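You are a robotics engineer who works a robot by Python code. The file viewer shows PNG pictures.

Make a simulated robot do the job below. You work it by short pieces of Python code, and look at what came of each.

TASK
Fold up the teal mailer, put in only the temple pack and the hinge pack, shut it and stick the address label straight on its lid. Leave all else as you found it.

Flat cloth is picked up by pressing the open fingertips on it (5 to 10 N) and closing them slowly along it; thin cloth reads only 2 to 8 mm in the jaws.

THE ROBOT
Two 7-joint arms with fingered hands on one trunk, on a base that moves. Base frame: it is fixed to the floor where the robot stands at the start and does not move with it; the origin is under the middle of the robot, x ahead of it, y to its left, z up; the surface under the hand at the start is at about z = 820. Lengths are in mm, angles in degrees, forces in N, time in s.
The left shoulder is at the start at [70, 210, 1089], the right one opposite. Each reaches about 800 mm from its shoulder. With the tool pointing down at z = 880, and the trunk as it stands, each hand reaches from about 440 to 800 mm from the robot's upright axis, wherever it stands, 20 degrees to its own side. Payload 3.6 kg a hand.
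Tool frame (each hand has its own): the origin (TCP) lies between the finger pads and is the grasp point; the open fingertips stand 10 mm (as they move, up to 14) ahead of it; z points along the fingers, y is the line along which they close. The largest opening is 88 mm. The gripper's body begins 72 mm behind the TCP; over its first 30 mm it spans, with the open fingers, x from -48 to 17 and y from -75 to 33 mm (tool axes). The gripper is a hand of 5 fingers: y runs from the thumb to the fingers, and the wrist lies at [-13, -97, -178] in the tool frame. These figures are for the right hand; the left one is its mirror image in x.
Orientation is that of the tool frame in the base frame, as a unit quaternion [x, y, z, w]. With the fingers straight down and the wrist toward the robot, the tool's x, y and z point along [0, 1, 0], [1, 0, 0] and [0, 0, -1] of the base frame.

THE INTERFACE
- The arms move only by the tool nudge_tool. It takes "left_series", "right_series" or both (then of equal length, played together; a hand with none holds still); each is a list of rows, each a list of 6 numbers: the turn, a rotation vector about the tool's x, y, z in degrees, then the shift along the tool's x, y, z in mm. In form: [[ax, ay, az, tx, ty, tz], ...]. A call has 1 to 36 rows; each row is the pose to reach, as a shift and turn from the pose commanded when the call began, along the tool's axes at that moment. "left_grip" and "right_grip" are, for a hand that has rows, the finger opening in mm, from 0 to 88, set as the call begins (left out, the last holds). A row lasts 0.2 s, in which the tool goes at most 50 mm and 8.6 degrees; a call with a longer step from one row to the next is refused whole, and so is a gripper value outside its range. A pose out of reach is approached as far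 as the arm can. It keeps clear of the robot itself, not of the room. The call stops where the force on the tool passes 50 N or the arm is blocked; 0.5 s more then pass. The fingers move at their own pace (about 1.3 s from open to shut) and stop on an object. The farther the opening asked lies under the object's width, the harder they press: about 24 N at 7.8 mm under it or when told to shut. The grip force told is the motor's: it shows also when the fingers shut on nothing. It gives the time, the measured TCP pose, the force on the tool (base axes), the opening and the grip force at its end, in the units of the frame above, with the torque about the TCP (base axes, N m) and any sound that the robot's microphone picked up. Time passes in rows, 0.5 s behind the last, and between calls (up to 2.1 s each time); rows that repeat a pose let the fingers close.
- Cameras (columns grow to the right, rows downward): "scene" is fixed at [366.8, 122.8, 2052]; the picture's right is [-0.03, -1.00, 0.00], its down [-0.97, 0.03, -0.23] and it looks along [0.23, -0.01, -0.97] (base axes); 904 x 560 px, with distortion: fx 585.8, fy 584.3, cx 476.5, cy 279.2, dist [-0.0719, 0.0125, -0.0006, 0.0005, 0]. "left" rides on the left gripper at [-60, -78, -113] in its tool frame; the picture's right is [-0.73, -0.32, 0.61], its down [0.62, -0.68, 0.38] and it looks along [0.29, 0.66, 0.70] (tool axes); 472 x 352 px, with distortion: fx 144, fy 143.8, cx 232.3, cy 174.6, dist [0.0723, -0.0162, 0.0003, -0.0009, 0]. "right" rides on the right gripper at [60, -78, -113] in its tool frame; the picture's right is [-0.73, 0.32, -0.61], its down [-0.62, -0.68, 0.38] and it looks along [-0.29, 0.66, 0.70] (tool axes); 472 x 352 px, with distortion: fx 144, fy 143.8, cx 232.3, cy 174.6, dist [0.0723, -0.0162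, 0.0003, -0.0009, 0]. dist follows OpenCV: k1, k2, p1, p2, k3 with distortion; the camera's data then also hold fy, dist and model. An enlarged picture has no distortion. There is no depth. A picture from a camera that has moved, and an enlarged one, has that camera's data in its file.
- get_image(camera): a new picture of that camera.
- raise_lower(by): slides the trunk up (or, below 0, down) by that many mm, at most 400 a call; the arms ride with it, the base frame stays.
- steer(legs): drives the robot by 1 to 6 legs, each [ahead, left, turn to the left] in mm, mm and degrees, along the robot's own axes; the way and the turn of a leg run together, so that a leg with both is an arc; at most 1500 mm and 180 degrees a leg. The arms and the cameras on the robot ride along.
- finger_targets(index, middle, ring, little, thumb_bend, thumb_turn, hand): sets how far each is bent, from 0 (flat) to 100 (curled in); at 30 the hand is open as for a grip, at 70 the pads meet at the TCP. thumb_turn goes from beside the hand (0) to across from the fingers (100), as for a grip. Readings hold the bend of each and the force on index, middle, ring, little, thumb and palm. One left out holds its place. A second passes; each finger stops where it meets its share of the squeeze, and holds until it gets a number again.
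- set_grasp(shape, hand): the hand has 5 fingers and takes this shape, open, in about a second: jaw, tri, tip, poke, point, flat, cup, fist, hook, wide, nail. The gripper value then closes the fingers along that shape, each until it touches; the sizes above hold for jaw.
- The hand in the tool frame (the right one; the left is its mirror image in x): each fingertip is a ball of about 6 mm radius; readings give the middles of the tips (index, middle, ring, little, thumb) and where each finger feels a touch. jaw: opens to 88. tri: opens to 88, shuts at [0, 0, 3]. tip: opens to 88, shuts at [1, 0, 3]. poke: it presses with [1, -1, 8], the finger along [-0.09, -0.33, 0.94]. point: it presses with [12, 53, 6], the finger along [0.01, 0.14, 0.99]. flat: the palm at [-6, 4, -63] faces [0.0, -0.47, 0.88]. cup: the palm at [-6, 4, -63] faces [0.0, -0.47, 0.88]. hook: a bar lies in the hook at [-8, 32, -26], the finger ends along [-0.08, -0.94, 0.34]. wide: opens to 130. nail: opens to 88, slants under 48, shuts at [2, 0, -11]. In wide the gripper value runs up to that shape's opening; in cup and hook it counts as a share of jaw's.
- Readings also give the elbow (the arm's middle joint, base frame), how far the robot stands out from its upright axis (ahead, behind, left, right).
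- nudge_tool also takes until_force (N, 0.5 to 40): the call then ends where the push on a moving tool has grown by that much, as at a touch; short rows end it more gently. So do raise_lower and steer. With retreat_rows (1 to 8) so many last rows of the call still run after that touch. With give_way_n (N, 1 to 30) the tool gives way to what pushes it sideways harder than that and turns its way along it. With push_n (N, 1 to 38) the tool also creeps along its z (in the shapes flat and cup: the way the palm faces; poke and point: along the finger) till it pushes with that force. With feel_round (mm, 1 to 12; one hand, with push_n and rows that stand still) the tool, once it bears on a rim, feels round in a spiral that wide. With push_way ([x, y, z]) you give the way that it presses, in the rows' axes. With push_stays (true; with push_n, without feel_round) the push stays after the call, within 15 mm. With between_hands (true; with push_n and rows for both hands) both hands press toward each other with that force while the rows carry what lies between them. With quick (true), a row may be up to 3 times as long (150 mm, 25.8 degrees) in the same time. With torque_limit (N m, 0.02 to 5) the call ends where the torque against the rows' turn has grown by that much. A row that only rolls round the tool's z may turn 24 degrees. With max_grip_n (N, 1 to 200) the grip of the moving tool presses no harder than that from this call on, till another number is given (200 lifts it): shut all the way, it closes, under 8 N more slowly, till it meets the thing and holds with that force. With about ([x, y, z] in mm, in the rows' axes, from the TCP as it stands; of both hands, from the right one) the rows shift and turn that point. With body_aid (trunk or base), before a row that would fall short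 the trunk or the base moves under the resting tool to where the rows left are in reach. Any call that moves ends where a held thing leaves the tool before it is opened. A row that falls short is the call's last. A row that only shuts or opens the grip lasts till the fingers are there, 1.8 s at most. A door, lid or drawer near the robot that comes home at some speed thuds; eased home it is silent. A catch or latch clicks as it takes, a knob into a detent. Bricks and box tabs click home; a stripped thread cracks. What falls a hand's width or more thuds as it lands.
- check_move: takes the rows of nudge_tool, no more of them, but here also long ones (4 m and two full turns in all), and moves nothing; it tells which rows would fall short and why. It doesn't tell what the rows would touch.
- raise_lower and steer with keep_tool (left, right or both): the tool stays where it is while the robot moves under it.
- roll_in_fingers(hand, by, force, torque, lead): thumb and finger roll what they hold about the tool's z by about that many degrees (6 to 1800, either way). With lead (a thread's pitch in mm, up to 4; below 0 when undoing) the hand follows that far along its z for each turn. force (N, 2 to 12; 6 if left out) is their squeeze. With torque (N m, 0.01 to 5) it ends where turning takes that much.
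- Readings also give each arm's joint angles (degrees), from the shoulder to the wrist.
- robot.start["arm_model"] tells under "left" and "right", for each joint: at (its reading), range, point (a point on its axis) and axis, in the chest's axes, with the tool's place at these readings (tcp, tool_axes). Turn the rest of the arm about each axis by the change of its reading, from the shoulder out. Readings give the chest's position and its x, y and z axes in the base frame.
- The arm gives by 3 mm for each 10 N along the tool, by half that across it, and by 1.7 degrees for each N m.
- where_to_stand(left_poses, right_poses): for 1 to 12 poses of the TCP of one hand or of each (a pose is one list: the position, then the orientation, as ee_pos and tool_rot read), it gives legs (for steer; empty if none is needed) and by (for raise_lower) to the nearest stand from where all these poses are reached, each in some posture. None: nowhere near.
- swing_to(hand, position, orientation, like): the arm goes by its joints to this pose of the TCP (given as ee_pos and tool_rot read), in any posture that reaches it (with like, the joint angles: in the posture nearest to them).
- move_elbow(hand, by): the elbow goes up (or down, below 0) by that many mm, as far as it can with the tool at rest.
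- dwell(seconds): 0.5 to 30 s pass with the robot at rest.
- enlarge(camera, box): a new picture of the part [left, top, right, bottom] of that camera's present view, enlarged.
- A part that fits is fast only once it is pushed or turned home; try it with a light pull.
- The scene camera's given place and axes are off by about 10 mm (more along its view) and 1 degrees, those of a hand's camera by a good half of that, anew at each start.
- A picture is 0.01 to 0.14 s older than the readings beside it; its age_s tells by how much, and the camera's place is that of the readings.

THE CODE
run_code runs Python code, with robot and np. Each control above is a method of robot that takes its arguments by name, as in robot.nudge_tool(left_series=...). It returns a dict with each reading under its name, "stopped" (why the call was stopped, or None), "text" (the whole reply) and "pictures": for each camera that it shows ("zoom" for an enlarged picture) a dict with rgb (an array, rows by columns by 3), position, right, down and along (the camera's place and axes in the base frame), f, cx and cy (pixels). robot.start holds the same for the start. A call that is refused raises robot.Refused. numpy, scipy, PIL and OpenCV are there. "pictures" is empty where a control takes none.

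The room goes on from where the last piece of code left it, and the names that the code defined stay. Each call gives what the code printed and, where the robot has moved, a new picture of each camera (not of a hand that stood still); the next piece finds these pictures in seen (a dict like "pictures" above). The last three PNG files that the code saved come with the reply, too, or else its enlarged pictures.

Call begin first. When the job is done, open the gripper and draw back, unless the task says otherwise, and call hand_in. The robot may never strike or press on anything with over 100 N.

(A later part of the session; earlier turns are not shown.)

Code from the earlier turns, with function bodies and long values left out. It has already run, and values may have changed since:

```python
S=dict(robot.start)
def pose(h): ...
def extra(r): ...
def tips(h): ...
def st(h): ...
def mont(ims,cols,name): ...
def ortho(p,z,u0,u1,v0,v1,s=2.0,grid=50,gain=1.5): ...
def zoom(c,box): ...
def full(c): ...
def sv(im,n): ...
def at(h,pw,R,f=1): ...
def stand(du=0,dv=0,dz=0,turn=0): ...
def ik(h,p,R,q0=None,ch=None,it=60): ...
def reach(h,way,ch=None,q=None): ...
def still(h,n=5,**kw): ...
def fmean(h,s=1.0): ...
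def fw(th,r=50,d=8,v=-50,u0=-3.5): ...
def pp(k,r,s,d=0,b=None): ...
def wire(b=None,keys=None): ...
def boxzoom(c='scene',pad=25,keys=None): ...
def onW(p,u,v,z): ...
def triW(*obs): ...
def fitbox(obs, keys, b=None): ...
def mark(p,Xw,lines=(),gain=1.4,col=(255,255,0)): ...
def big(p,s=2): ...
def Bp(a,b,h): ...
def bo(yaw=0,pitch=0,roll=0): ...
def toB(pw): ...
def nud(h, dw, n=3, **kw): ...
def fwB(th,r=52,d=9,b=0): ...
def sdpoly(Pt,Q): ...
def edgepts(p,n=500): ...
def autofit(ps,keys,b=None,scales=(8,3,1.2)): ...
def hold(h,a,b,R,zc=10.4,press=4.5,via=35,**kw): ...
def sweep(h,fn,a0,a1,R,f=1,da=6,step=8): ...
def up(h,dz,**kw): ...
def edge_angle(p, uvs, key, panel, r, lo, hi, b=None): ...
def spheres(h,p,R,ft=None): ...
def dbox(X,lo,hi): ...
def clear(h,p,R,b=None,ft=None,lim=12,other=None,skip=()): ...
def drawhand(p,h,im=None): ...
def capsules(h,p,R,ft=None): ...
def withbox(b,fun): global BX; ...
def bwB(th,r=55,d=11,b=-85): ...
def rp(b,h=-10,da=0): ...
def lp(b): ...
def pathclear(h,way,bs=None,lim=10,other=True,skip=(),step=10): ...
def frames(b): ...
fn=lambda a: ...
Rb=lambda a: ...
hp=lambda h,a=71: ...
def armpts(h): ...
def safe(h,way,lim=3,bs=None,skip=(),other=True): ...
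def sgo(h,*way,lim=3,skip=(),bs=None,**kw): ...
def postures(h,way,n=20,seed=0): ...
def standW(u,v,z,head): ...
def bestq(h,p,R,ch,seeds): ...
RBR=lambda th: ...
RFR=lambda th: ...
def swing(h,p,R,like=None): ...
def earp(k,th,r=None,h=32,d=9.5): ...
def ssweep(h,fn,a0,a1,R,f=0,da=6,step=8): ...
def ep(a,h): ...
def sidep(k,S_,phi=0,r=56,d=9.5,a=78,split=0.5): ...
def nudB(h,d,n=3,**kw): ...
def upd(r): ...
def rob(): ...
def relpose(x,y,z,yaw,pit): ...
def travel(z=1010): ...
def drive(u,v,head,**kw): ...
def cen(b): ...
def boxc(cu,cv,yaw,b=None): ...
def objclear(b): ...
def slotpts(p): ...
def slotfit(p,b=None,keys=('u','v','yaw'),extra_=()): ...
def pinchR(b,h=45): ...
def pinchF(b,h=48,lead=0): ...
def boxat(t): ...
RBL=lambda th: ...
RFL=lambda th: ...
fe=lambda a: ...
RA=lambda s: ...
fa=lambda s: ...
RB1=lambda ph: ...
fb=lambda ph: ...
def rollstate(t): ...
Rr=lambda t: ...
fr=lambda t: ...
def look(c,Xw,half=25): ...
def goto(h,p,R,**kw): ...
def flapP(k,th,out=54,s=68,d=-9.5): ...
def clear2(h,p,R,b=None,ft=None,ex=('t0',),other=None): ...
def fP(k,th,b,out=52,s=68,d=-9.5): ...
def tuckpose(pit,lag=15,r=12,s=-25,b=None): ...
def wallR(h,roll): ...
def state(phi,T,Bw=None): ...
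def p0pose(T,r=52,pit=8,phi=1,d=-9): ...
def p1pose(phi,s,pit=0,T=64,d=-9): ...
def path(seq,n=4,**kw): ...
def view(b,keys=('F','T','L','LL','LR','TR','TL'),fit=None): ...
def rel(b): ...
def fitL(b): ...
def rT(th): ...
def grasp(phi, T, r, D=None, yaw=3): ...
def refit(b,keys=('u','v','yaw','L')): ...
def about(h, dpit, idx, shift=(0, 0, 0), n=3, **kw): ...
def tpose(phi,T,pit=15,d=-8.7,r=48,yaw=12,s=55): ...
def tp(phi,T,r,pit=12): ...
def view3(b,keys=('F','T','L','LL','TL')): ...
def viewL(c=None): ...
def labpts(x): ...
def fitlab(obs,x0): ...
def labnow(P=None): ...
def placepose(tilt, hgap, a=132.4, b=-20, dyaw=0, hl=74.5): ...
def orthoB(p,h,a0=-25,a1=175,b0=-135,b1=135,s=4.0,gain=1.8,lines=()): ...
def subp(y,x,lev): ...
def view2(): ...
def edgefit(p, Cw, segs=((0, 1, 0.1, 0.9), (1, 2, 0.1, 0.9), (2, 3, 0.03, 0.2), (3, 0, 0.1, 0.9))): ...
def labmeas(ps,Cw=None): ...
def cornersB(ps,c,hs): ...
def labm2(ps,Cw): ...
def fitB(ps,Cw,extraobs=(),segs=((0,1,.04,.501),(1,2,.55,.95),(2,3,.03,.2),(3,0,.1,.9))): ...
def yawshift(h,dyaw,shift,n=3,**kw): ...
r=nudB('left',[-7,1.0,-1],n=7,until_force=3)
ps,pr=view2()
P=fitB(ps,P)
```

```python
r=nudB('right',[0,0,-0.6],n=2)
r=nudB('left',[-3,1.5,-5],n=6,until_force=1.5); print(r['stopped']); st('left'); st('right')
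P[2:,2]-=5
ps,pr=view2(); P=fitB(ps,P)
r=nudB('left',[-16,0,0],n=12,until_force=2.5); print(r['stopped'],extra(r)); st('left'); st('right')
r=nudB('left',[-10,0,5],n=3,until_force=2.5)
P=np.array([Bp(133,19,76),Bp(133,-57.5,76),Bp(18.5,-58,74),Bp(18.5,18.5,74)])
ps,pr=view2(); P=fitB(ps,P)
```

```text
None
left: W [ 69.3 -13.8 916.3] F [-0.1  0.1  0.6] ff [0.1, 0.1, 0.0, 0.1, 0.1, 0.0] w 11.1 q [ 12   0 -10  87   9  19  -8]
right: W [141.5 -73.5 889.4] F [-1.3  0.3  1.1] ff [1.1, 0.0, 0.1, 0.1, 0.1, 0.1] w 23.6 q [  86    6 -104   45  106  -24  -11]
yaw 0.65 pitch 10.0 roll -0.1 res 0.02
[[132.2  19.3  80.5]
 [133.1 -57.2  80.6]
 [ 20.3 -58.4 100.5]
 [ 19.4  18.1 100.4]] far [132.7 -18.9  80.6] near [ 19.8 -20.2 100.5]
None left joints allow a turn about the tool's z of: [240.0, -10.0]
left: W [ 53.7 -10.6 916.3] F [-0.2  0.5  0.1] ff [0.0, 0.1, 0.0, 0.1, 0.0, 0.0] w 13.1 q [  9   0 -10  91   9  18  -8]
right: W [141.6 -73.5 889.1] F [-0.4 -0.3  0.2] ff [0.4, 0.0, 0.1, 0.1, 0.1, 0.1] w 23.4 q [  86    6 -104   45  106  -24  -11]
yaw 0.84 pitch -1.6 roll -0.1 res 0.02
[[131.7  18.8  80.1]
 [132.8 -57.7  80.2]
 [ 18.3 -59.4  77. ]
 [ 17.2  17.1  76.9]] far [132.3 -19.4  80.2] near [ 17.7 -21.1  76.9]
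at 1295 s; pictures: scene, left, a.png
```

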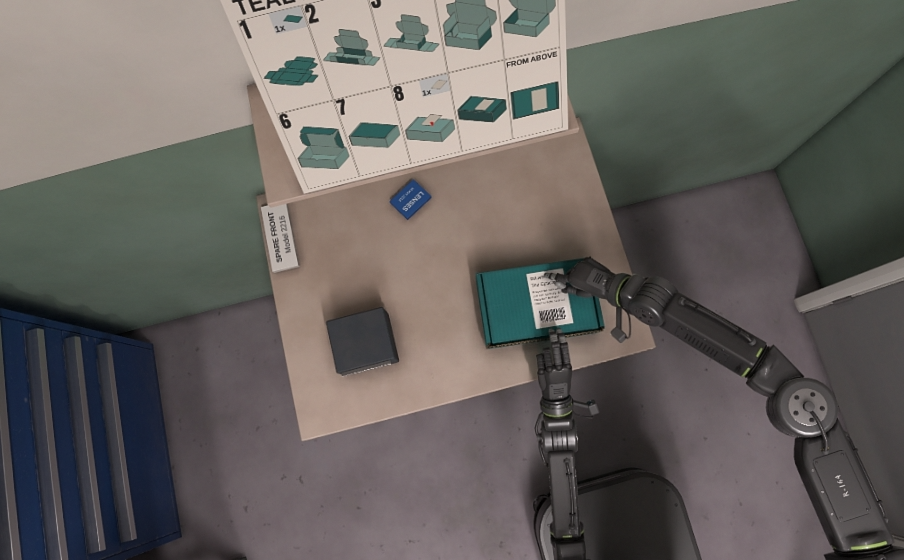

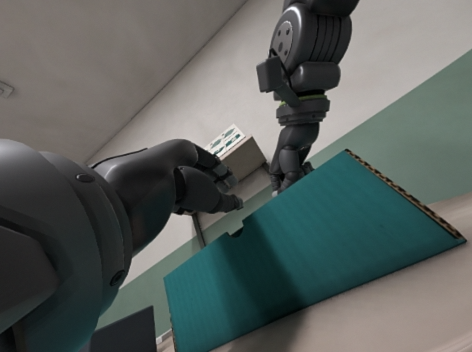

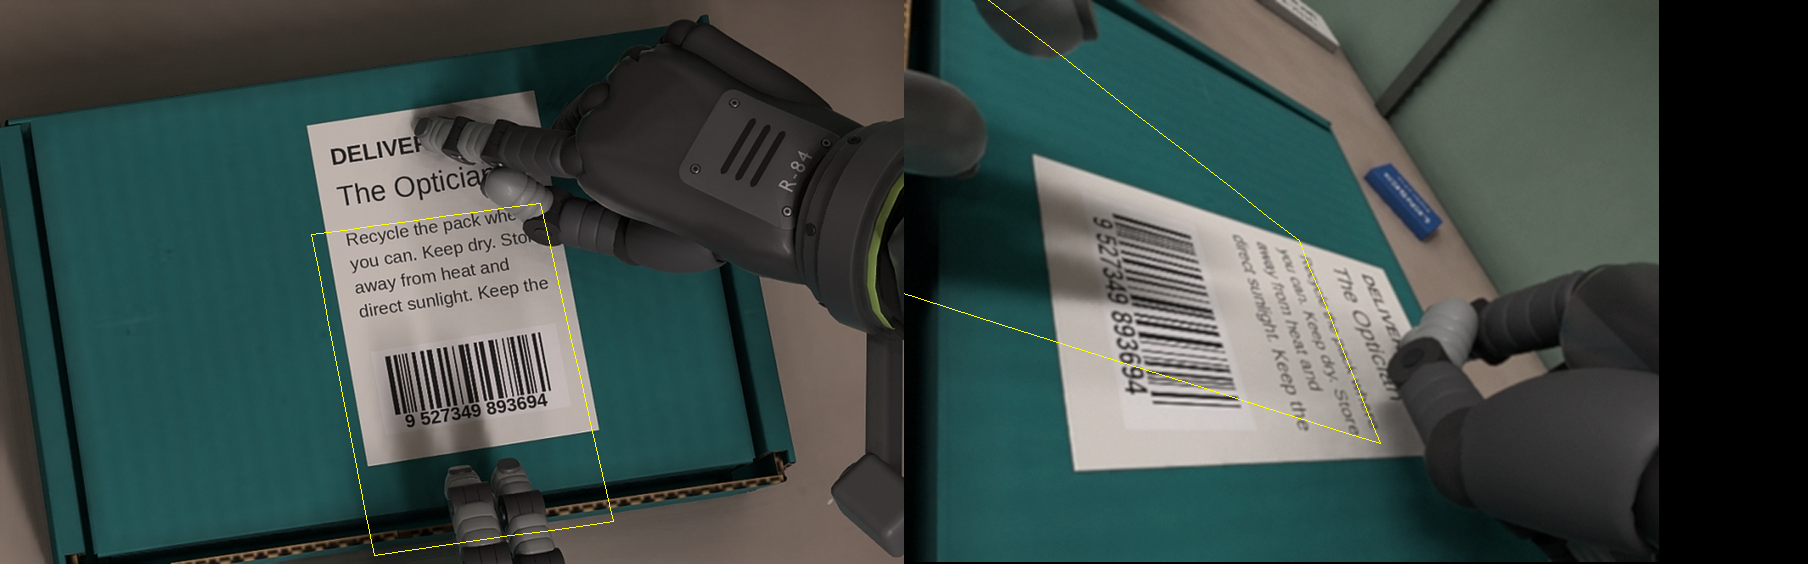

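```python
r=nudB('left',[-60,25,25],n=5); st('left')
def press(F=5,maxd=14,hold=1.0):
    h0=toB(tips('right')[0])
    r=nudB('right',[0,0,-maxd],n=int(maxd*1.0),until_force=F)
    d=upd(robot.dwell(seconds=hold)); print('stop' if r['stopped'] else 'nostop',h0,'->',toB(tips('right')[0]),'F',S['right_mean force'],S['right_finger forces'][:5:4],[l for l in (r['text']+d['text']).split('\n') if 'sound' in l.lower() or 'click' in l.lower()])
press(5)
ps=look('scene',Bp(70,-20,85),45); P=fitB(ps,P); sv(ps['rgb'],'a.png')
```

```text
left: W [-12.1  23.9 946.7] F [-0.5  0.8 -0.6] ff [0.0, 0.0, 0.1, 0.0, 0.0, 0.1] w 13.1 q [ -2   4  -8 111  10  10  -7]
stop [118.1 -23.   78.8] -> [118.4 -21.6  77.1] F [0.02, -0.76, 2.54] [2.6, 0.0] []
yaw 0.87 pitch -1.6 roll -0.1 res 0.02
[[131.5  19.1  80.1]
 [132.6 -57.3  80.3]
 [ 18.1 -59.1  77. ]
 [ 16.9  17.4  76.9]] far [132.  -19.1  80.2] near [ 17.5 -20.8  77. ]
at 1300 s; pictures: scene, left, a.png
```

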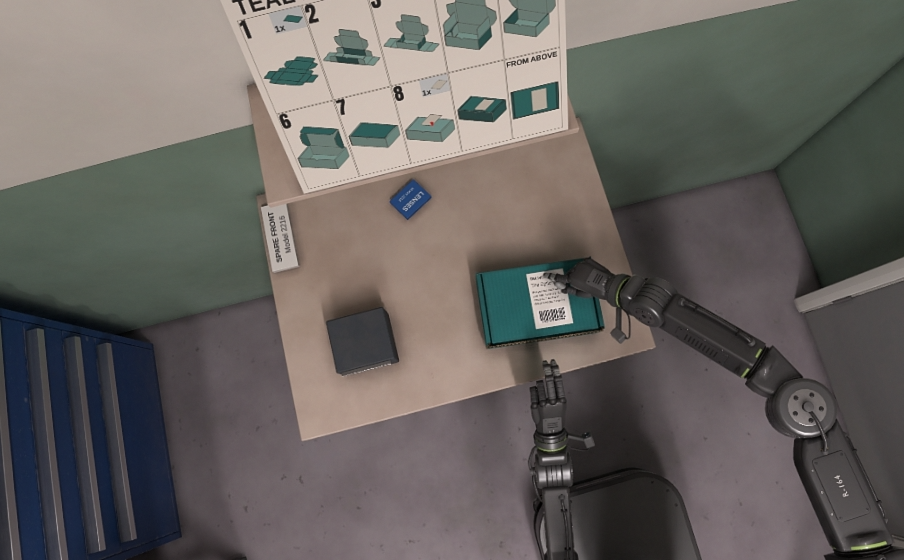

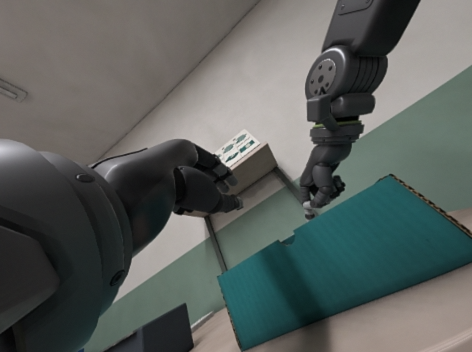

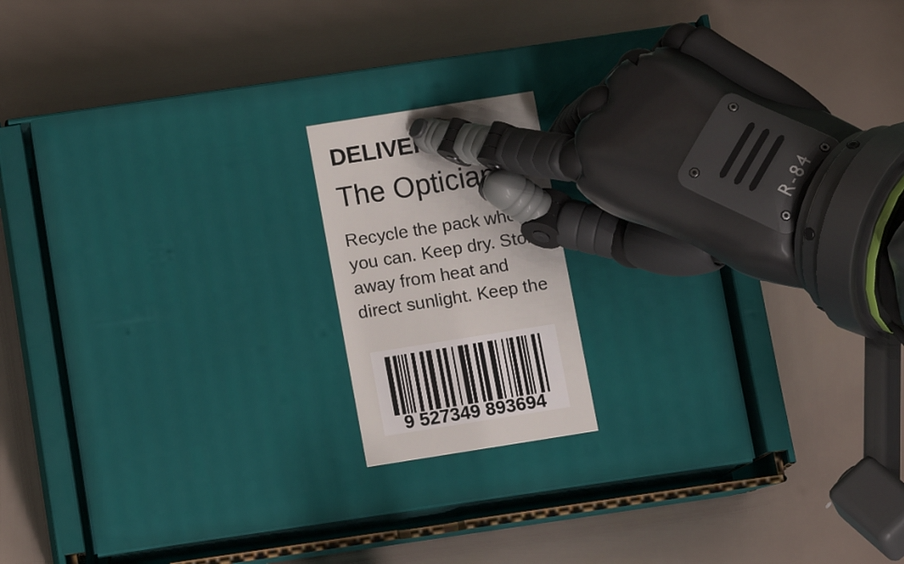

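```python
def pressat(a,b,F=5,n=8,yaw=50,pit=14):
    nudB('right',[0,0,14],n=3)
    sgo('right',at('right',Bp(a-4,b-2.5,91),bo(yaw,pit),0),step=20,lim=2)
    r=nudB('right',[0,0,-18],n=12,until_force=1.5); h0=toB(tips('right')[0])
    R=pose('right')[1]
    r2=still('right',n,push_n=F,push_way=list(map(float,R.T@[0,0,-1.])))
    print((a,b),'touch' if r['stopped'] else 'NO TOUCH',h0,'->',toB(tips('right')[0]),'F',S.get('right_mean force'),S['right_finger forces'][:5:4],r2['stopped'],[l for l in (r['text']+r2['text']).split('\n') if 'sound' in l.lower() or 'click' in l.lower()])
pressat(76,-20,5,10)
ps=look('scene',Bp(70,-20,85),55); sv(ps['rgb'],'a.png'); pr=look('right',Bp(40,-40,76),100); sv(big(pr,1.6)['rgb'],'b.png')
```

```text
(76, -20) touch [ 71.7 -25.9  76.3] -> [ 72.3 -23.9  76.1] F [-0.6, -0.62, 3.59] [5.0, 0.1] None []
at 1308 s; pictures: scene, right, a.png, b.png
```

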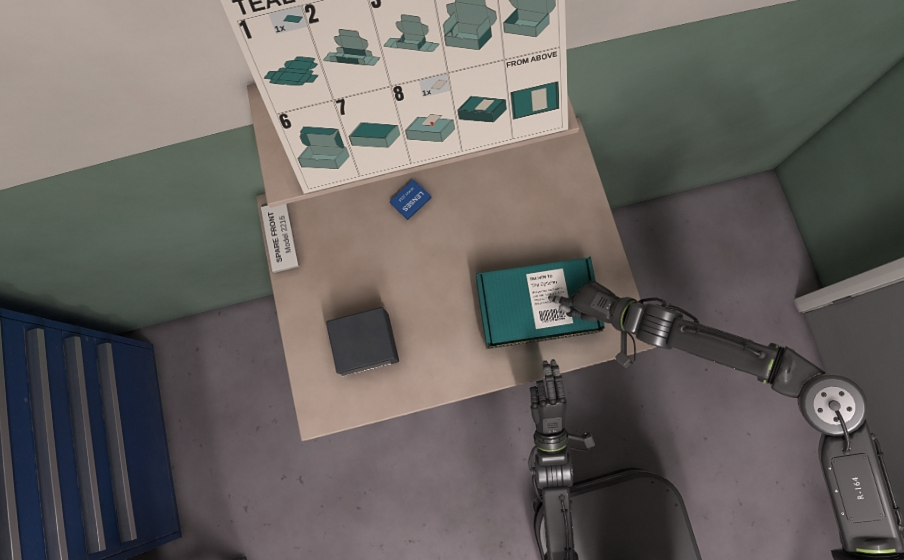

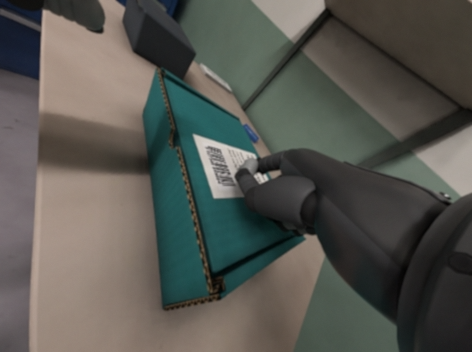

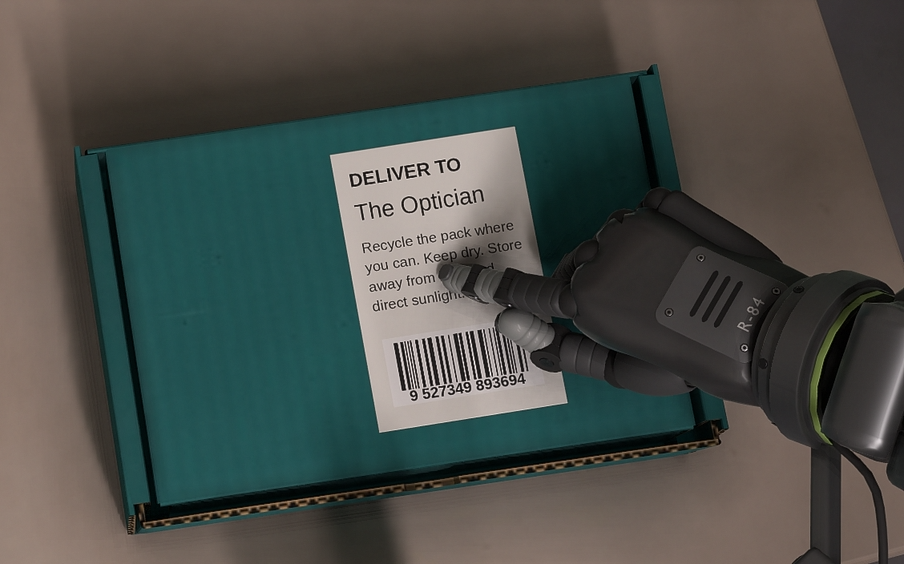

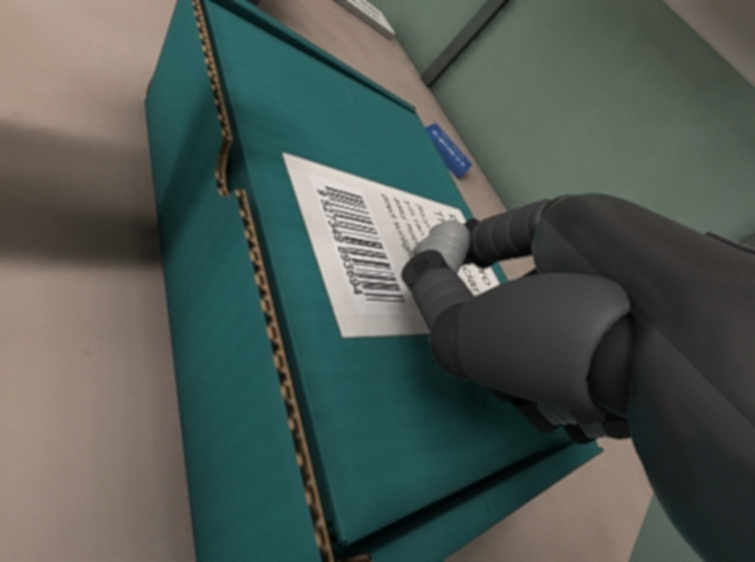

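```python
for a,b,F in [(120,6,5),(120,-46,5),(76,-46,5),(32,-46,5),(32,-20,5),(32,6,5),(76,6,5),(76,-20,9)]:
    pressat(a,b,F,10 if F<6 else 16)
nudB('right',[0,0,25],n=3)
sgo('right',at('right',Bp(40,-150,170),bo(52,20),0),step=25,lim=4)
pb=boxzoom(pad=8); im,raw,As,Bs=orthoB(pb,74,gain=1.3); sv(im,'a.png')
```

```text
(120, 6) touch [117.2   5.3  78. ] -> [117.5   4.2  77.6] F [-1.01, -0.69, 3.11] [4.1, 0.0] None []
(120, -46) touch [116.3 -48.1  78.5] -> [116.7 -46.9  75.5] F [-0.34, -1.08, 3.5] [4.4, 0.1] None []
(76, -46) touch [ 72.  -49.8  77.4] -> [ 70.3 -48.3  76.1] F [-0.65, -0.82, 3.64] [4.7, 0.1] None []
(32, -46) touch [ 29.9 -48.8  75. ] -> [ 29.5 -48.4  74.4] F [-0.26, -1.02, 3.26] [4.5, 0.1] None []
(32, -20) touch [ 30.5 -23.1  75.1] -> [ 28.8 -21.6  75.4] F [-0.4, -0.68, 3.91] [4.1, 0.0] None []
(32, 6) touch [26.8  2.6 74.9] -> [27.7  5.  73.8] F [-0.61, -0.84, 3.28] [4.3, 0.1] None []
(76, 6) touch [72.7  2.9 75.8] -> [72.1  3.2 74.4] F [-0.67, -0.57, 3.66] [5.5, 0.0] None []
(76, -20) touch [ 72.  -21.9  76.3] -> [ 73.  -21.2  74.1] F [-0.95, -2.57, 7.1] [8.8, 0.0] None []
at 1376 s; pictures: scene, right, a.png
```

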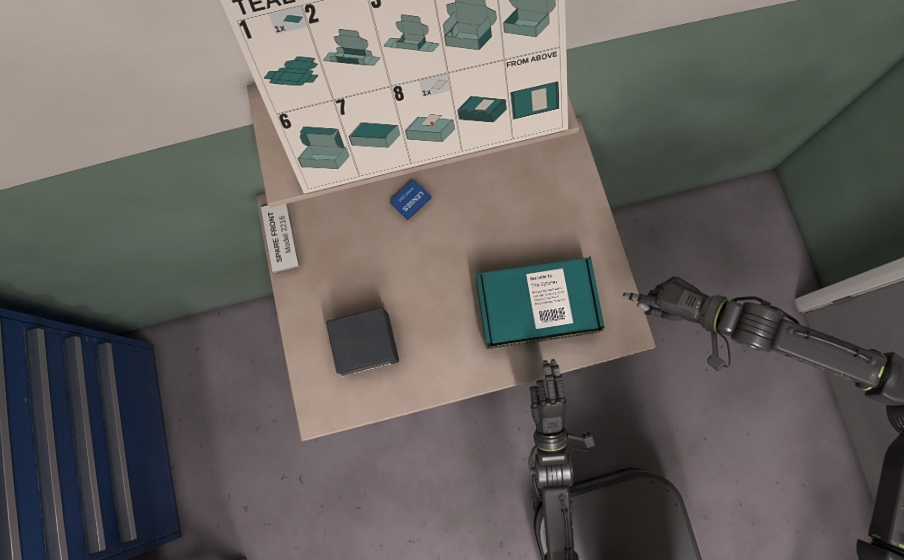

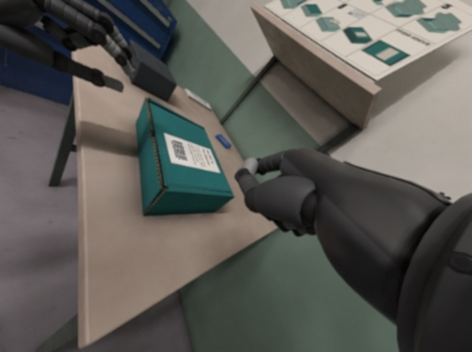

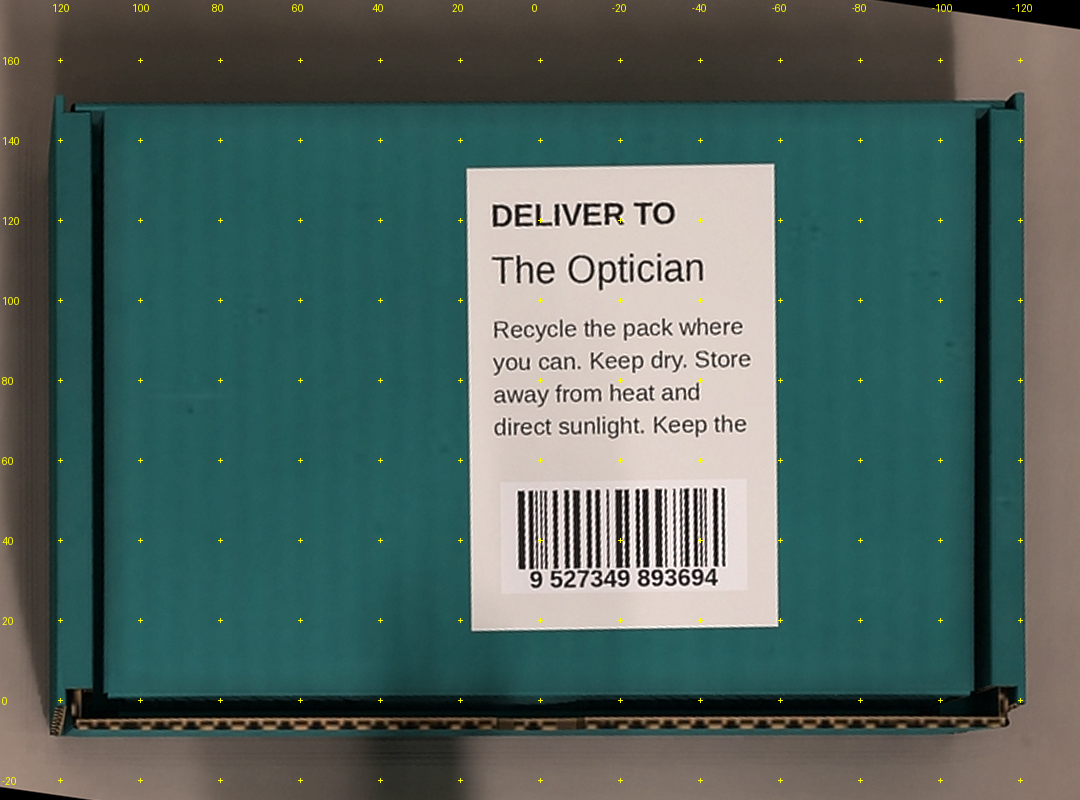

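```python
pb0=pb
sgo('left',at('left',Bp(-30,50,135),bo(-5,65),4),at('left',Bp(35,65,100),bo(-10,55),4),step=20,lim=4); st('left')
print(clear('left',*at('left',Bp(35,65,78),bo(-10,55),4),lim=15))
r=nudB('left',[0,0,-28],n=16,until_force=3); print(r['stopped']); 
R=pose('left')[1]; still('left',8,push_n=4,push_way=list(map(float,R.T@[0,0,-1.]))); st('left'); print(toB(tips('left')[4]))
sgo('right',at('right',Bp(40,-60,125),bo(55,16),0),at('right',Bp(34,-35,92),bo(55,16),0),step=20,lim=3)
r=nudB('right',[0,0,-20],n=12,until_force=1.5); st('right')
ps0=look('scene',Bp(70,-20,85),55); sv(ps0['rgb'],'a.png')
```

```text
left: W [ 95.8  65.1 929.5] F [ 0.4 -0.1  0.2] ff [0.0, 0.1, 0.0, 0.1, 0.1, 0.0] w 13.1 q [ 21  24 -15  96  27 -18   2]
[(-4, 'L', 'tht'), (10, 'F', 'thb'), (11, 'T', 'tht')]
stopped in row 16 (left hand): the force on the tool changed by as much as was asked; the commanded pose now lies on the row's line, as far along as the tool got
left: W [ 95.4  63.  903. ] F [-1.1  0.4  3.6] ff [0.0, 0.1, 0.0, 0.0, 3.5, 0.0] w 8.5 q [ 20  24 -17  92  28 -12   1]
[33.2 63.6 78.2]
right: W [ 58.9 -76.5 885.8] F [-0.5 -0.5  1. ] ff [1.0, 0.1, 0.0, 0.0, 0.1, 0.0] w 23.3 q [  85   20 -101   77   71  -25   21]
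at 1390 s; pictures: scene, right, left, a.png
```

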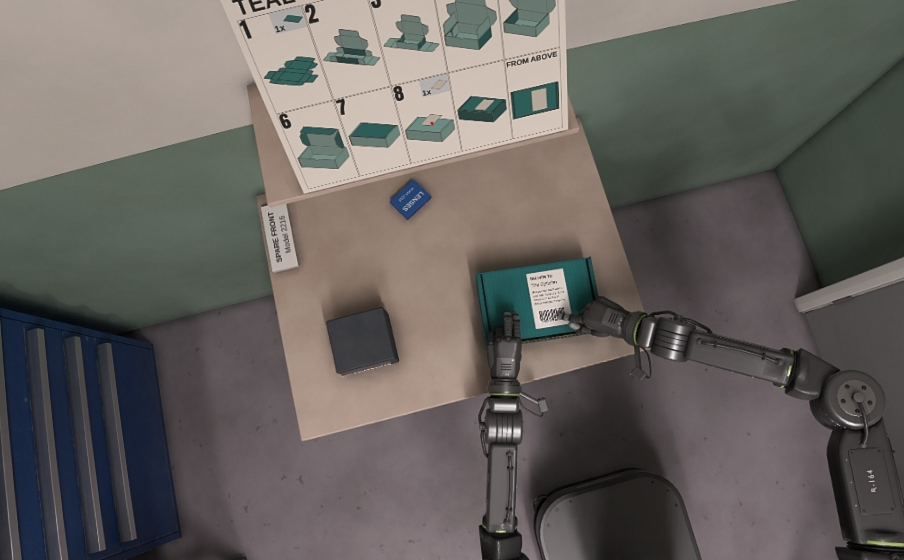

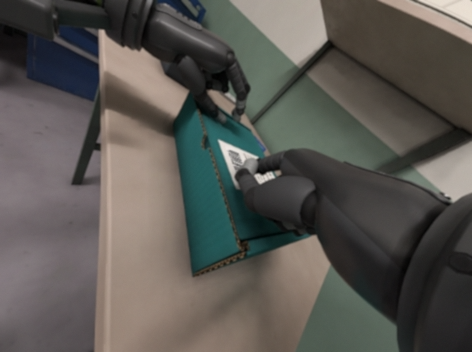

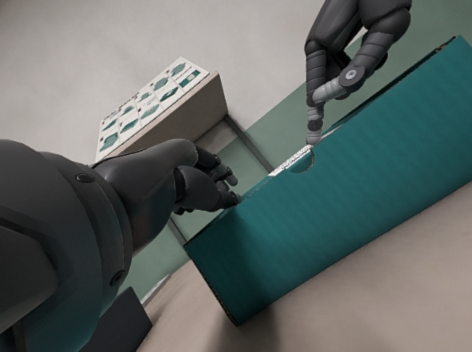

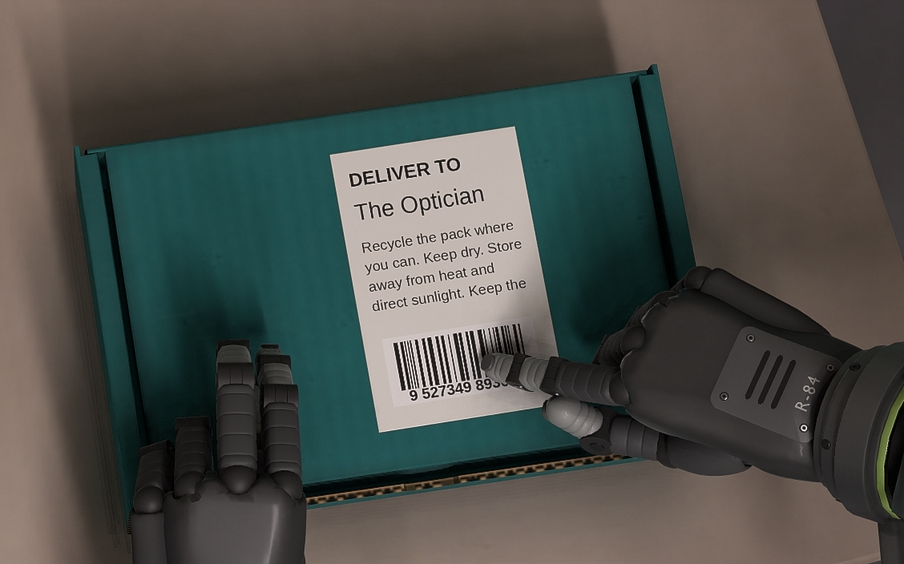

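```python
R=pose('right')[1]; pw=list(map(float,R.T@[0,0,-1.]))
still('right',8,push_n=2.5,push_way=pw); st('right'); t0=toB(tips('right')[0])
r=nudB('right',[0,7,0],n=10,push_n=2.5,push_way=pw); print(r['stopped']); st('right'); st('left'); print(t0,toB(tips('right')[0]))
ps1=look('scene',Bp(70,-20,85),55)
d=np.clip(128+2*(ps1['rgb'].astype(int)-ps0['rgb'].astype(int)),0,255).astype(np.uint8)
mont([ps1['rgb'],d],2,'a.png')
```

```text
right: W [ 60.7 -76.1 885.2] F [-1.5 -0.4  2. ] ff [2.2, 0.1, 0.1, 0.1, 0.0, 0.0] w 23.3 q [  85   20 -101   77   71  -24   21]
None
right: W [ 61.6 -69.6 885.1] F [ 0.1 -0.8  2.7] ff [2.4, 0.1, 0.0, 0.0, 0.0, 0.0] w 23.6 q [  85   19 -101   76   71  -25   21]
left: W [ 95.4  63.2 902.6] F [-0.7 -0.8  3.2] ff [0.0, 0.0, 0.0, 0.0, 2.9, 0.0] w 7.8 q [ 20  24 -17  92  27 -13   2]
[ 33.7 -32.8  74.7] [ 33.8 -26.3  74.6]
at 1395 s; pictures: scene, right, a.png
```

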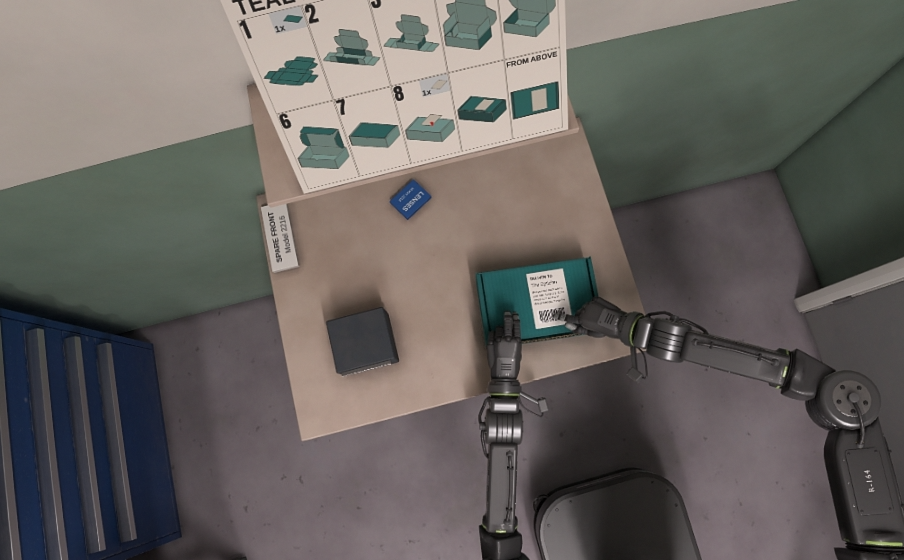

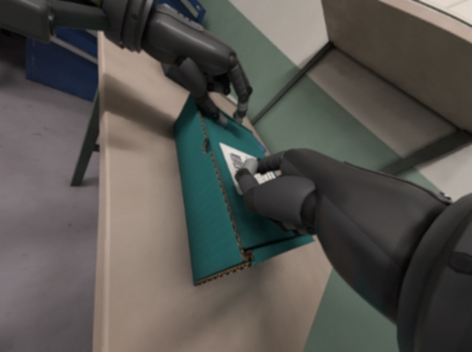

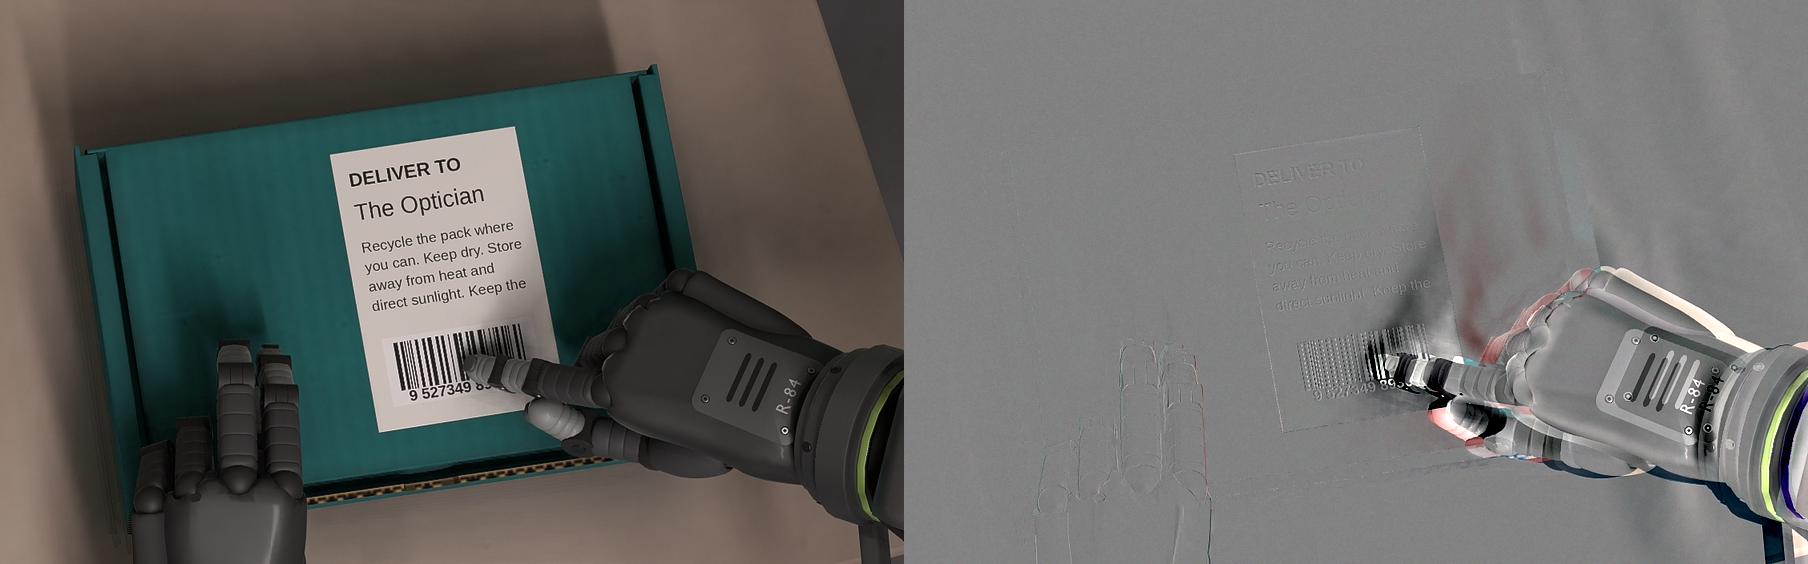

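```python
for b in (-46,-20,5):
    nudB('right',[0,0,16],n=3)
    sgo('right',at('right',Bp(119,b-2.5,93),bo(50,16),0),step=20,lim=2)
    r=nudB('right',[0,0,-20],n=12,until_force=1.5)
    pw=list(map(float,pose('right')[1].T@[0,0,-1.]))
    still('right',7,push_n=5,push_way=pw); t0=toB(tips('right')[0])
    r=nudB('right',[-92,0,-2],n=24,push_n=5,push_way=pw); print(b,r['stopped'],t0,toB(tips('right')[0])); st('right'); st('left')
ps2=look('scene',Bp(70,-20,85),55)
d=np.clip(128+2*(ps2['rgb'].astype(int)-ps0['rgb'].astype(int)),0,255).astype(np.uint8)
mont([ps2['rgb'],d],2,'a.png')
```

```text
-46 None [120.7 -48.4  76.7] [ 31.1 -46.3  75.5]
right: W [ 48.9 -88.4 881.5] F [ 2.6 -1.   4.3] ff [4.6, 0.0, 0.1, 0.0, 0.1, 0.0] w 24.9 q [ 80  24 -95  84  54 -32  36]
left: W [ 95.4  63.2 902.6] F [0.2 0.4 2.9] ff [0.1, 0.0, 0.1, 0.0, 3.0, 0.0] w 7.8 q [ 20  24 -17  92  27 -13   2]
-20 None [122.3 -19.7  78.1] [ 32.4 -20.1  75.6]
right: W [ 53.7 -61.8 881.5] F [ 1.9 -0.8  4.5] ff [3.8, 0.0, 0.1, 0.0, 0.0, 0.0] w 24.8 q [ 78  19 -92  80  53 -33  34]
left: W [ 95.4  63.3 902.6] F [-0.9  0.8  2.5] ff [0.0, 0.0, 0.1, 0.0, 3.1, 0.1] w 7.8 q [ 20  24 -17  92  27 -13   2]
5 None [119.3   4.6  77.5] [30.4  3.7 75.6]
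right: W [ 54.4 -37.5 881.9] F [2.6 0.  3. ] ff [3.8, 0.1, 0.1, 0.0, 0.0, 0.0] w 24.6 q [ 76  15 -89  77  51 -35  33]
left: W [ 94.9  65.4 902.9] F [ 0.6 -0.1  2.5] ff [0.0, 0.0, 0.1, 0.1, 2.3, 0.0] w 8.6 q [ 20  24 -17  93  27 -13   2]
at 1435 s; pictures: scene, right, a.png
```

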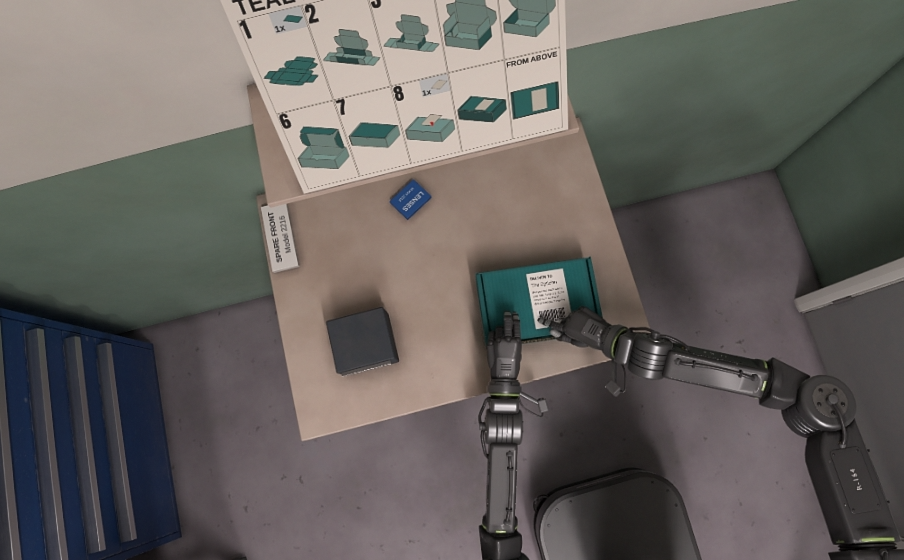

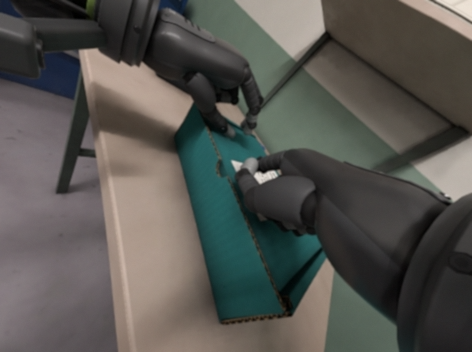

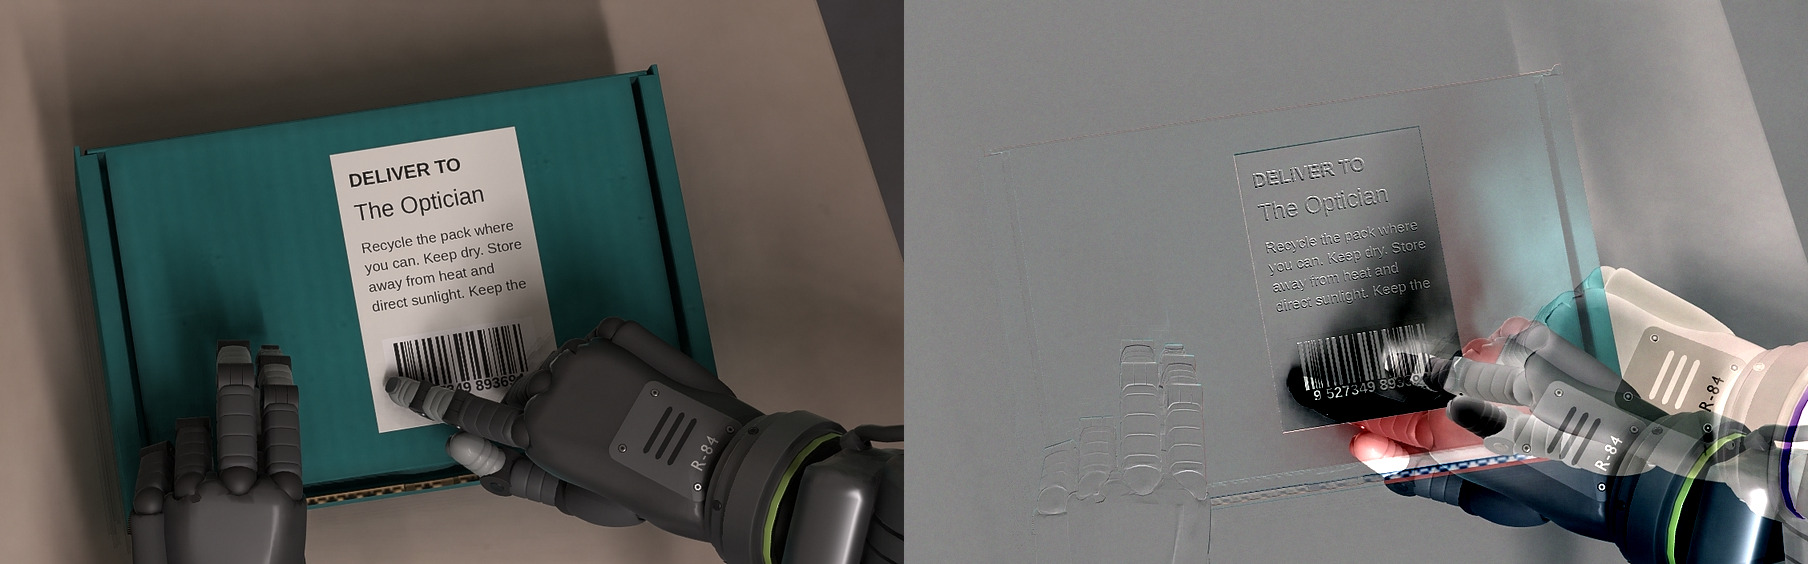

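```python
nudB('right',[0,0,30],n=4); nudB('left',[0,0,25],n=4)
sgo('right',at('right',Bp(30,-170,170),bo(52,20),0),step=25,lim=4)
sgo('left',at('left',Bp(-25,120,150),bo(-15,55),4),step=25,lim=4)
upd(robot.dwell(seconds=3))
pb=boxzoom(pad=8); im,raw,As,Bs=orthoB(pb,74,gain=1.3); sv(im,'a.png')
ps=look('scene',Bp(70,-20,85),45); P=fitB(ps,P)
zr=boxzoom('right',8); zl=boxzoom('left',8)
mont([np.clip(big(zr,1.8)['rgb']*1.3,0,255).astype(np.uint8),np.clip(big(zl,1.8)['rgb']*1.5,0,255).astype(np.uint8)],2,'b.png')
```

```text
yaw 0.80 pitch -1.7 roll -0.2 res 0.01
[[131.5  19.2  80.1]
 [132.6 -57.3  80.3]
 [ 18.  -58.9  76.9]
 [ 17.   17.6  76.6]] far [132.  -19.1  80.2] near [ 17.5 -20.7  76.7]
at 1444 s; pictures: scene, right, left, a.png, b.png
```

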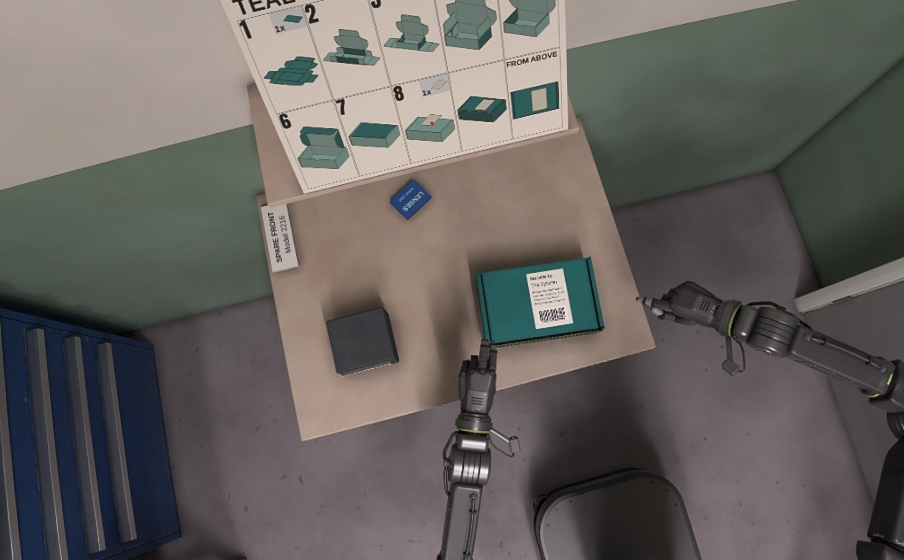

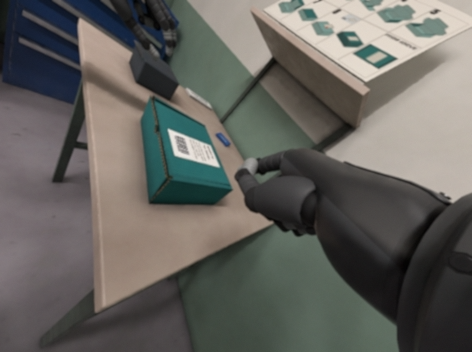

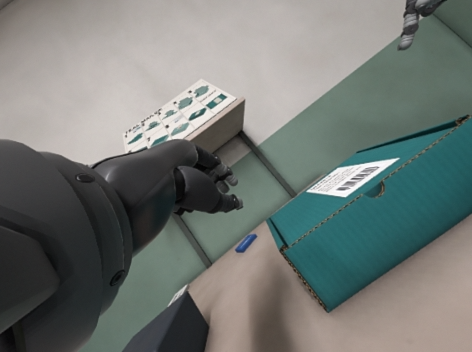

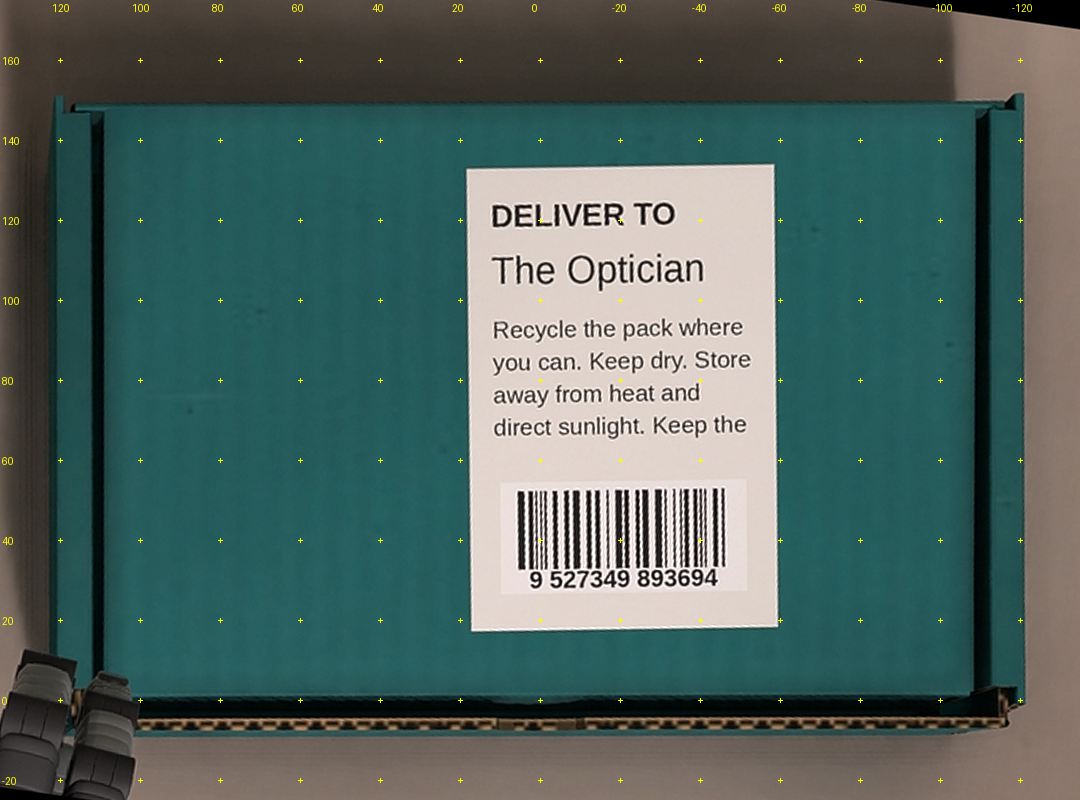

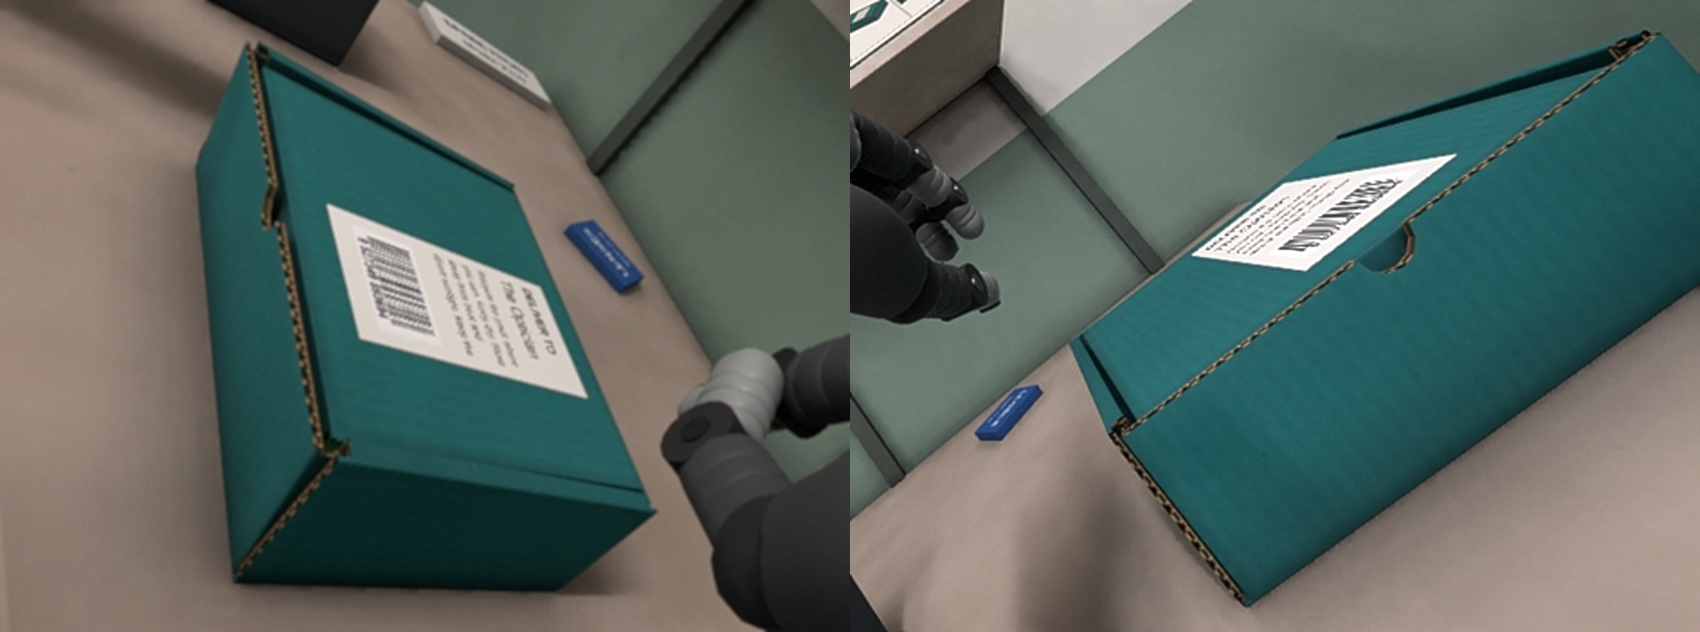

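```python
nud('left',[-40,10,50],n=4); nud('right',[-20,-10,40],n=4)
drive(-680,-120,0)
upd(robot.set_grasp(shape='jaw',hand='left')); upd(robot.set_grasp(shape='jaw',hand='right'))
upd(robot.nudge_tool(left_series=[[0]*6]*6,right_series=[[0]*6]*6,left_grip=88,right_grip=88))
upd(robot.dwell(seconds=5)); st('left'); st('right')
p=full('scene'); p0=robot.start['pictures']['scene']
mont([p0['rgb'],p['rgb']],2,'a.png')
pb=boxzoom(pad=8); sv(np.clip(pb['rgb']*1.2,0,255).astype(np.uint8),'b.png')
```

```text
(array([-679., -119.,    0.]), 0.09999999999999964) [-676.2 -121.7 1129. ]
left: W [-106.4  142.5 1028.4] F [0.4 0.4 0. ] ff [0.0, 0.0, 0.1, 0.0, 0.0, 0.0] w 86.9 q [ 11  51  -4 119  44 -23  13]
right: W [ -89.2 -216.  1019.4] F [-0.   0.8 -0.3] ff [0.0, 0.0, 0.0, 0.0, 0.0, 0.0] w 85.6 q [ 88  50 -82 102  80 -40  11]
at 1458 s; pictures: scene, right, left, a.png, b.png
```

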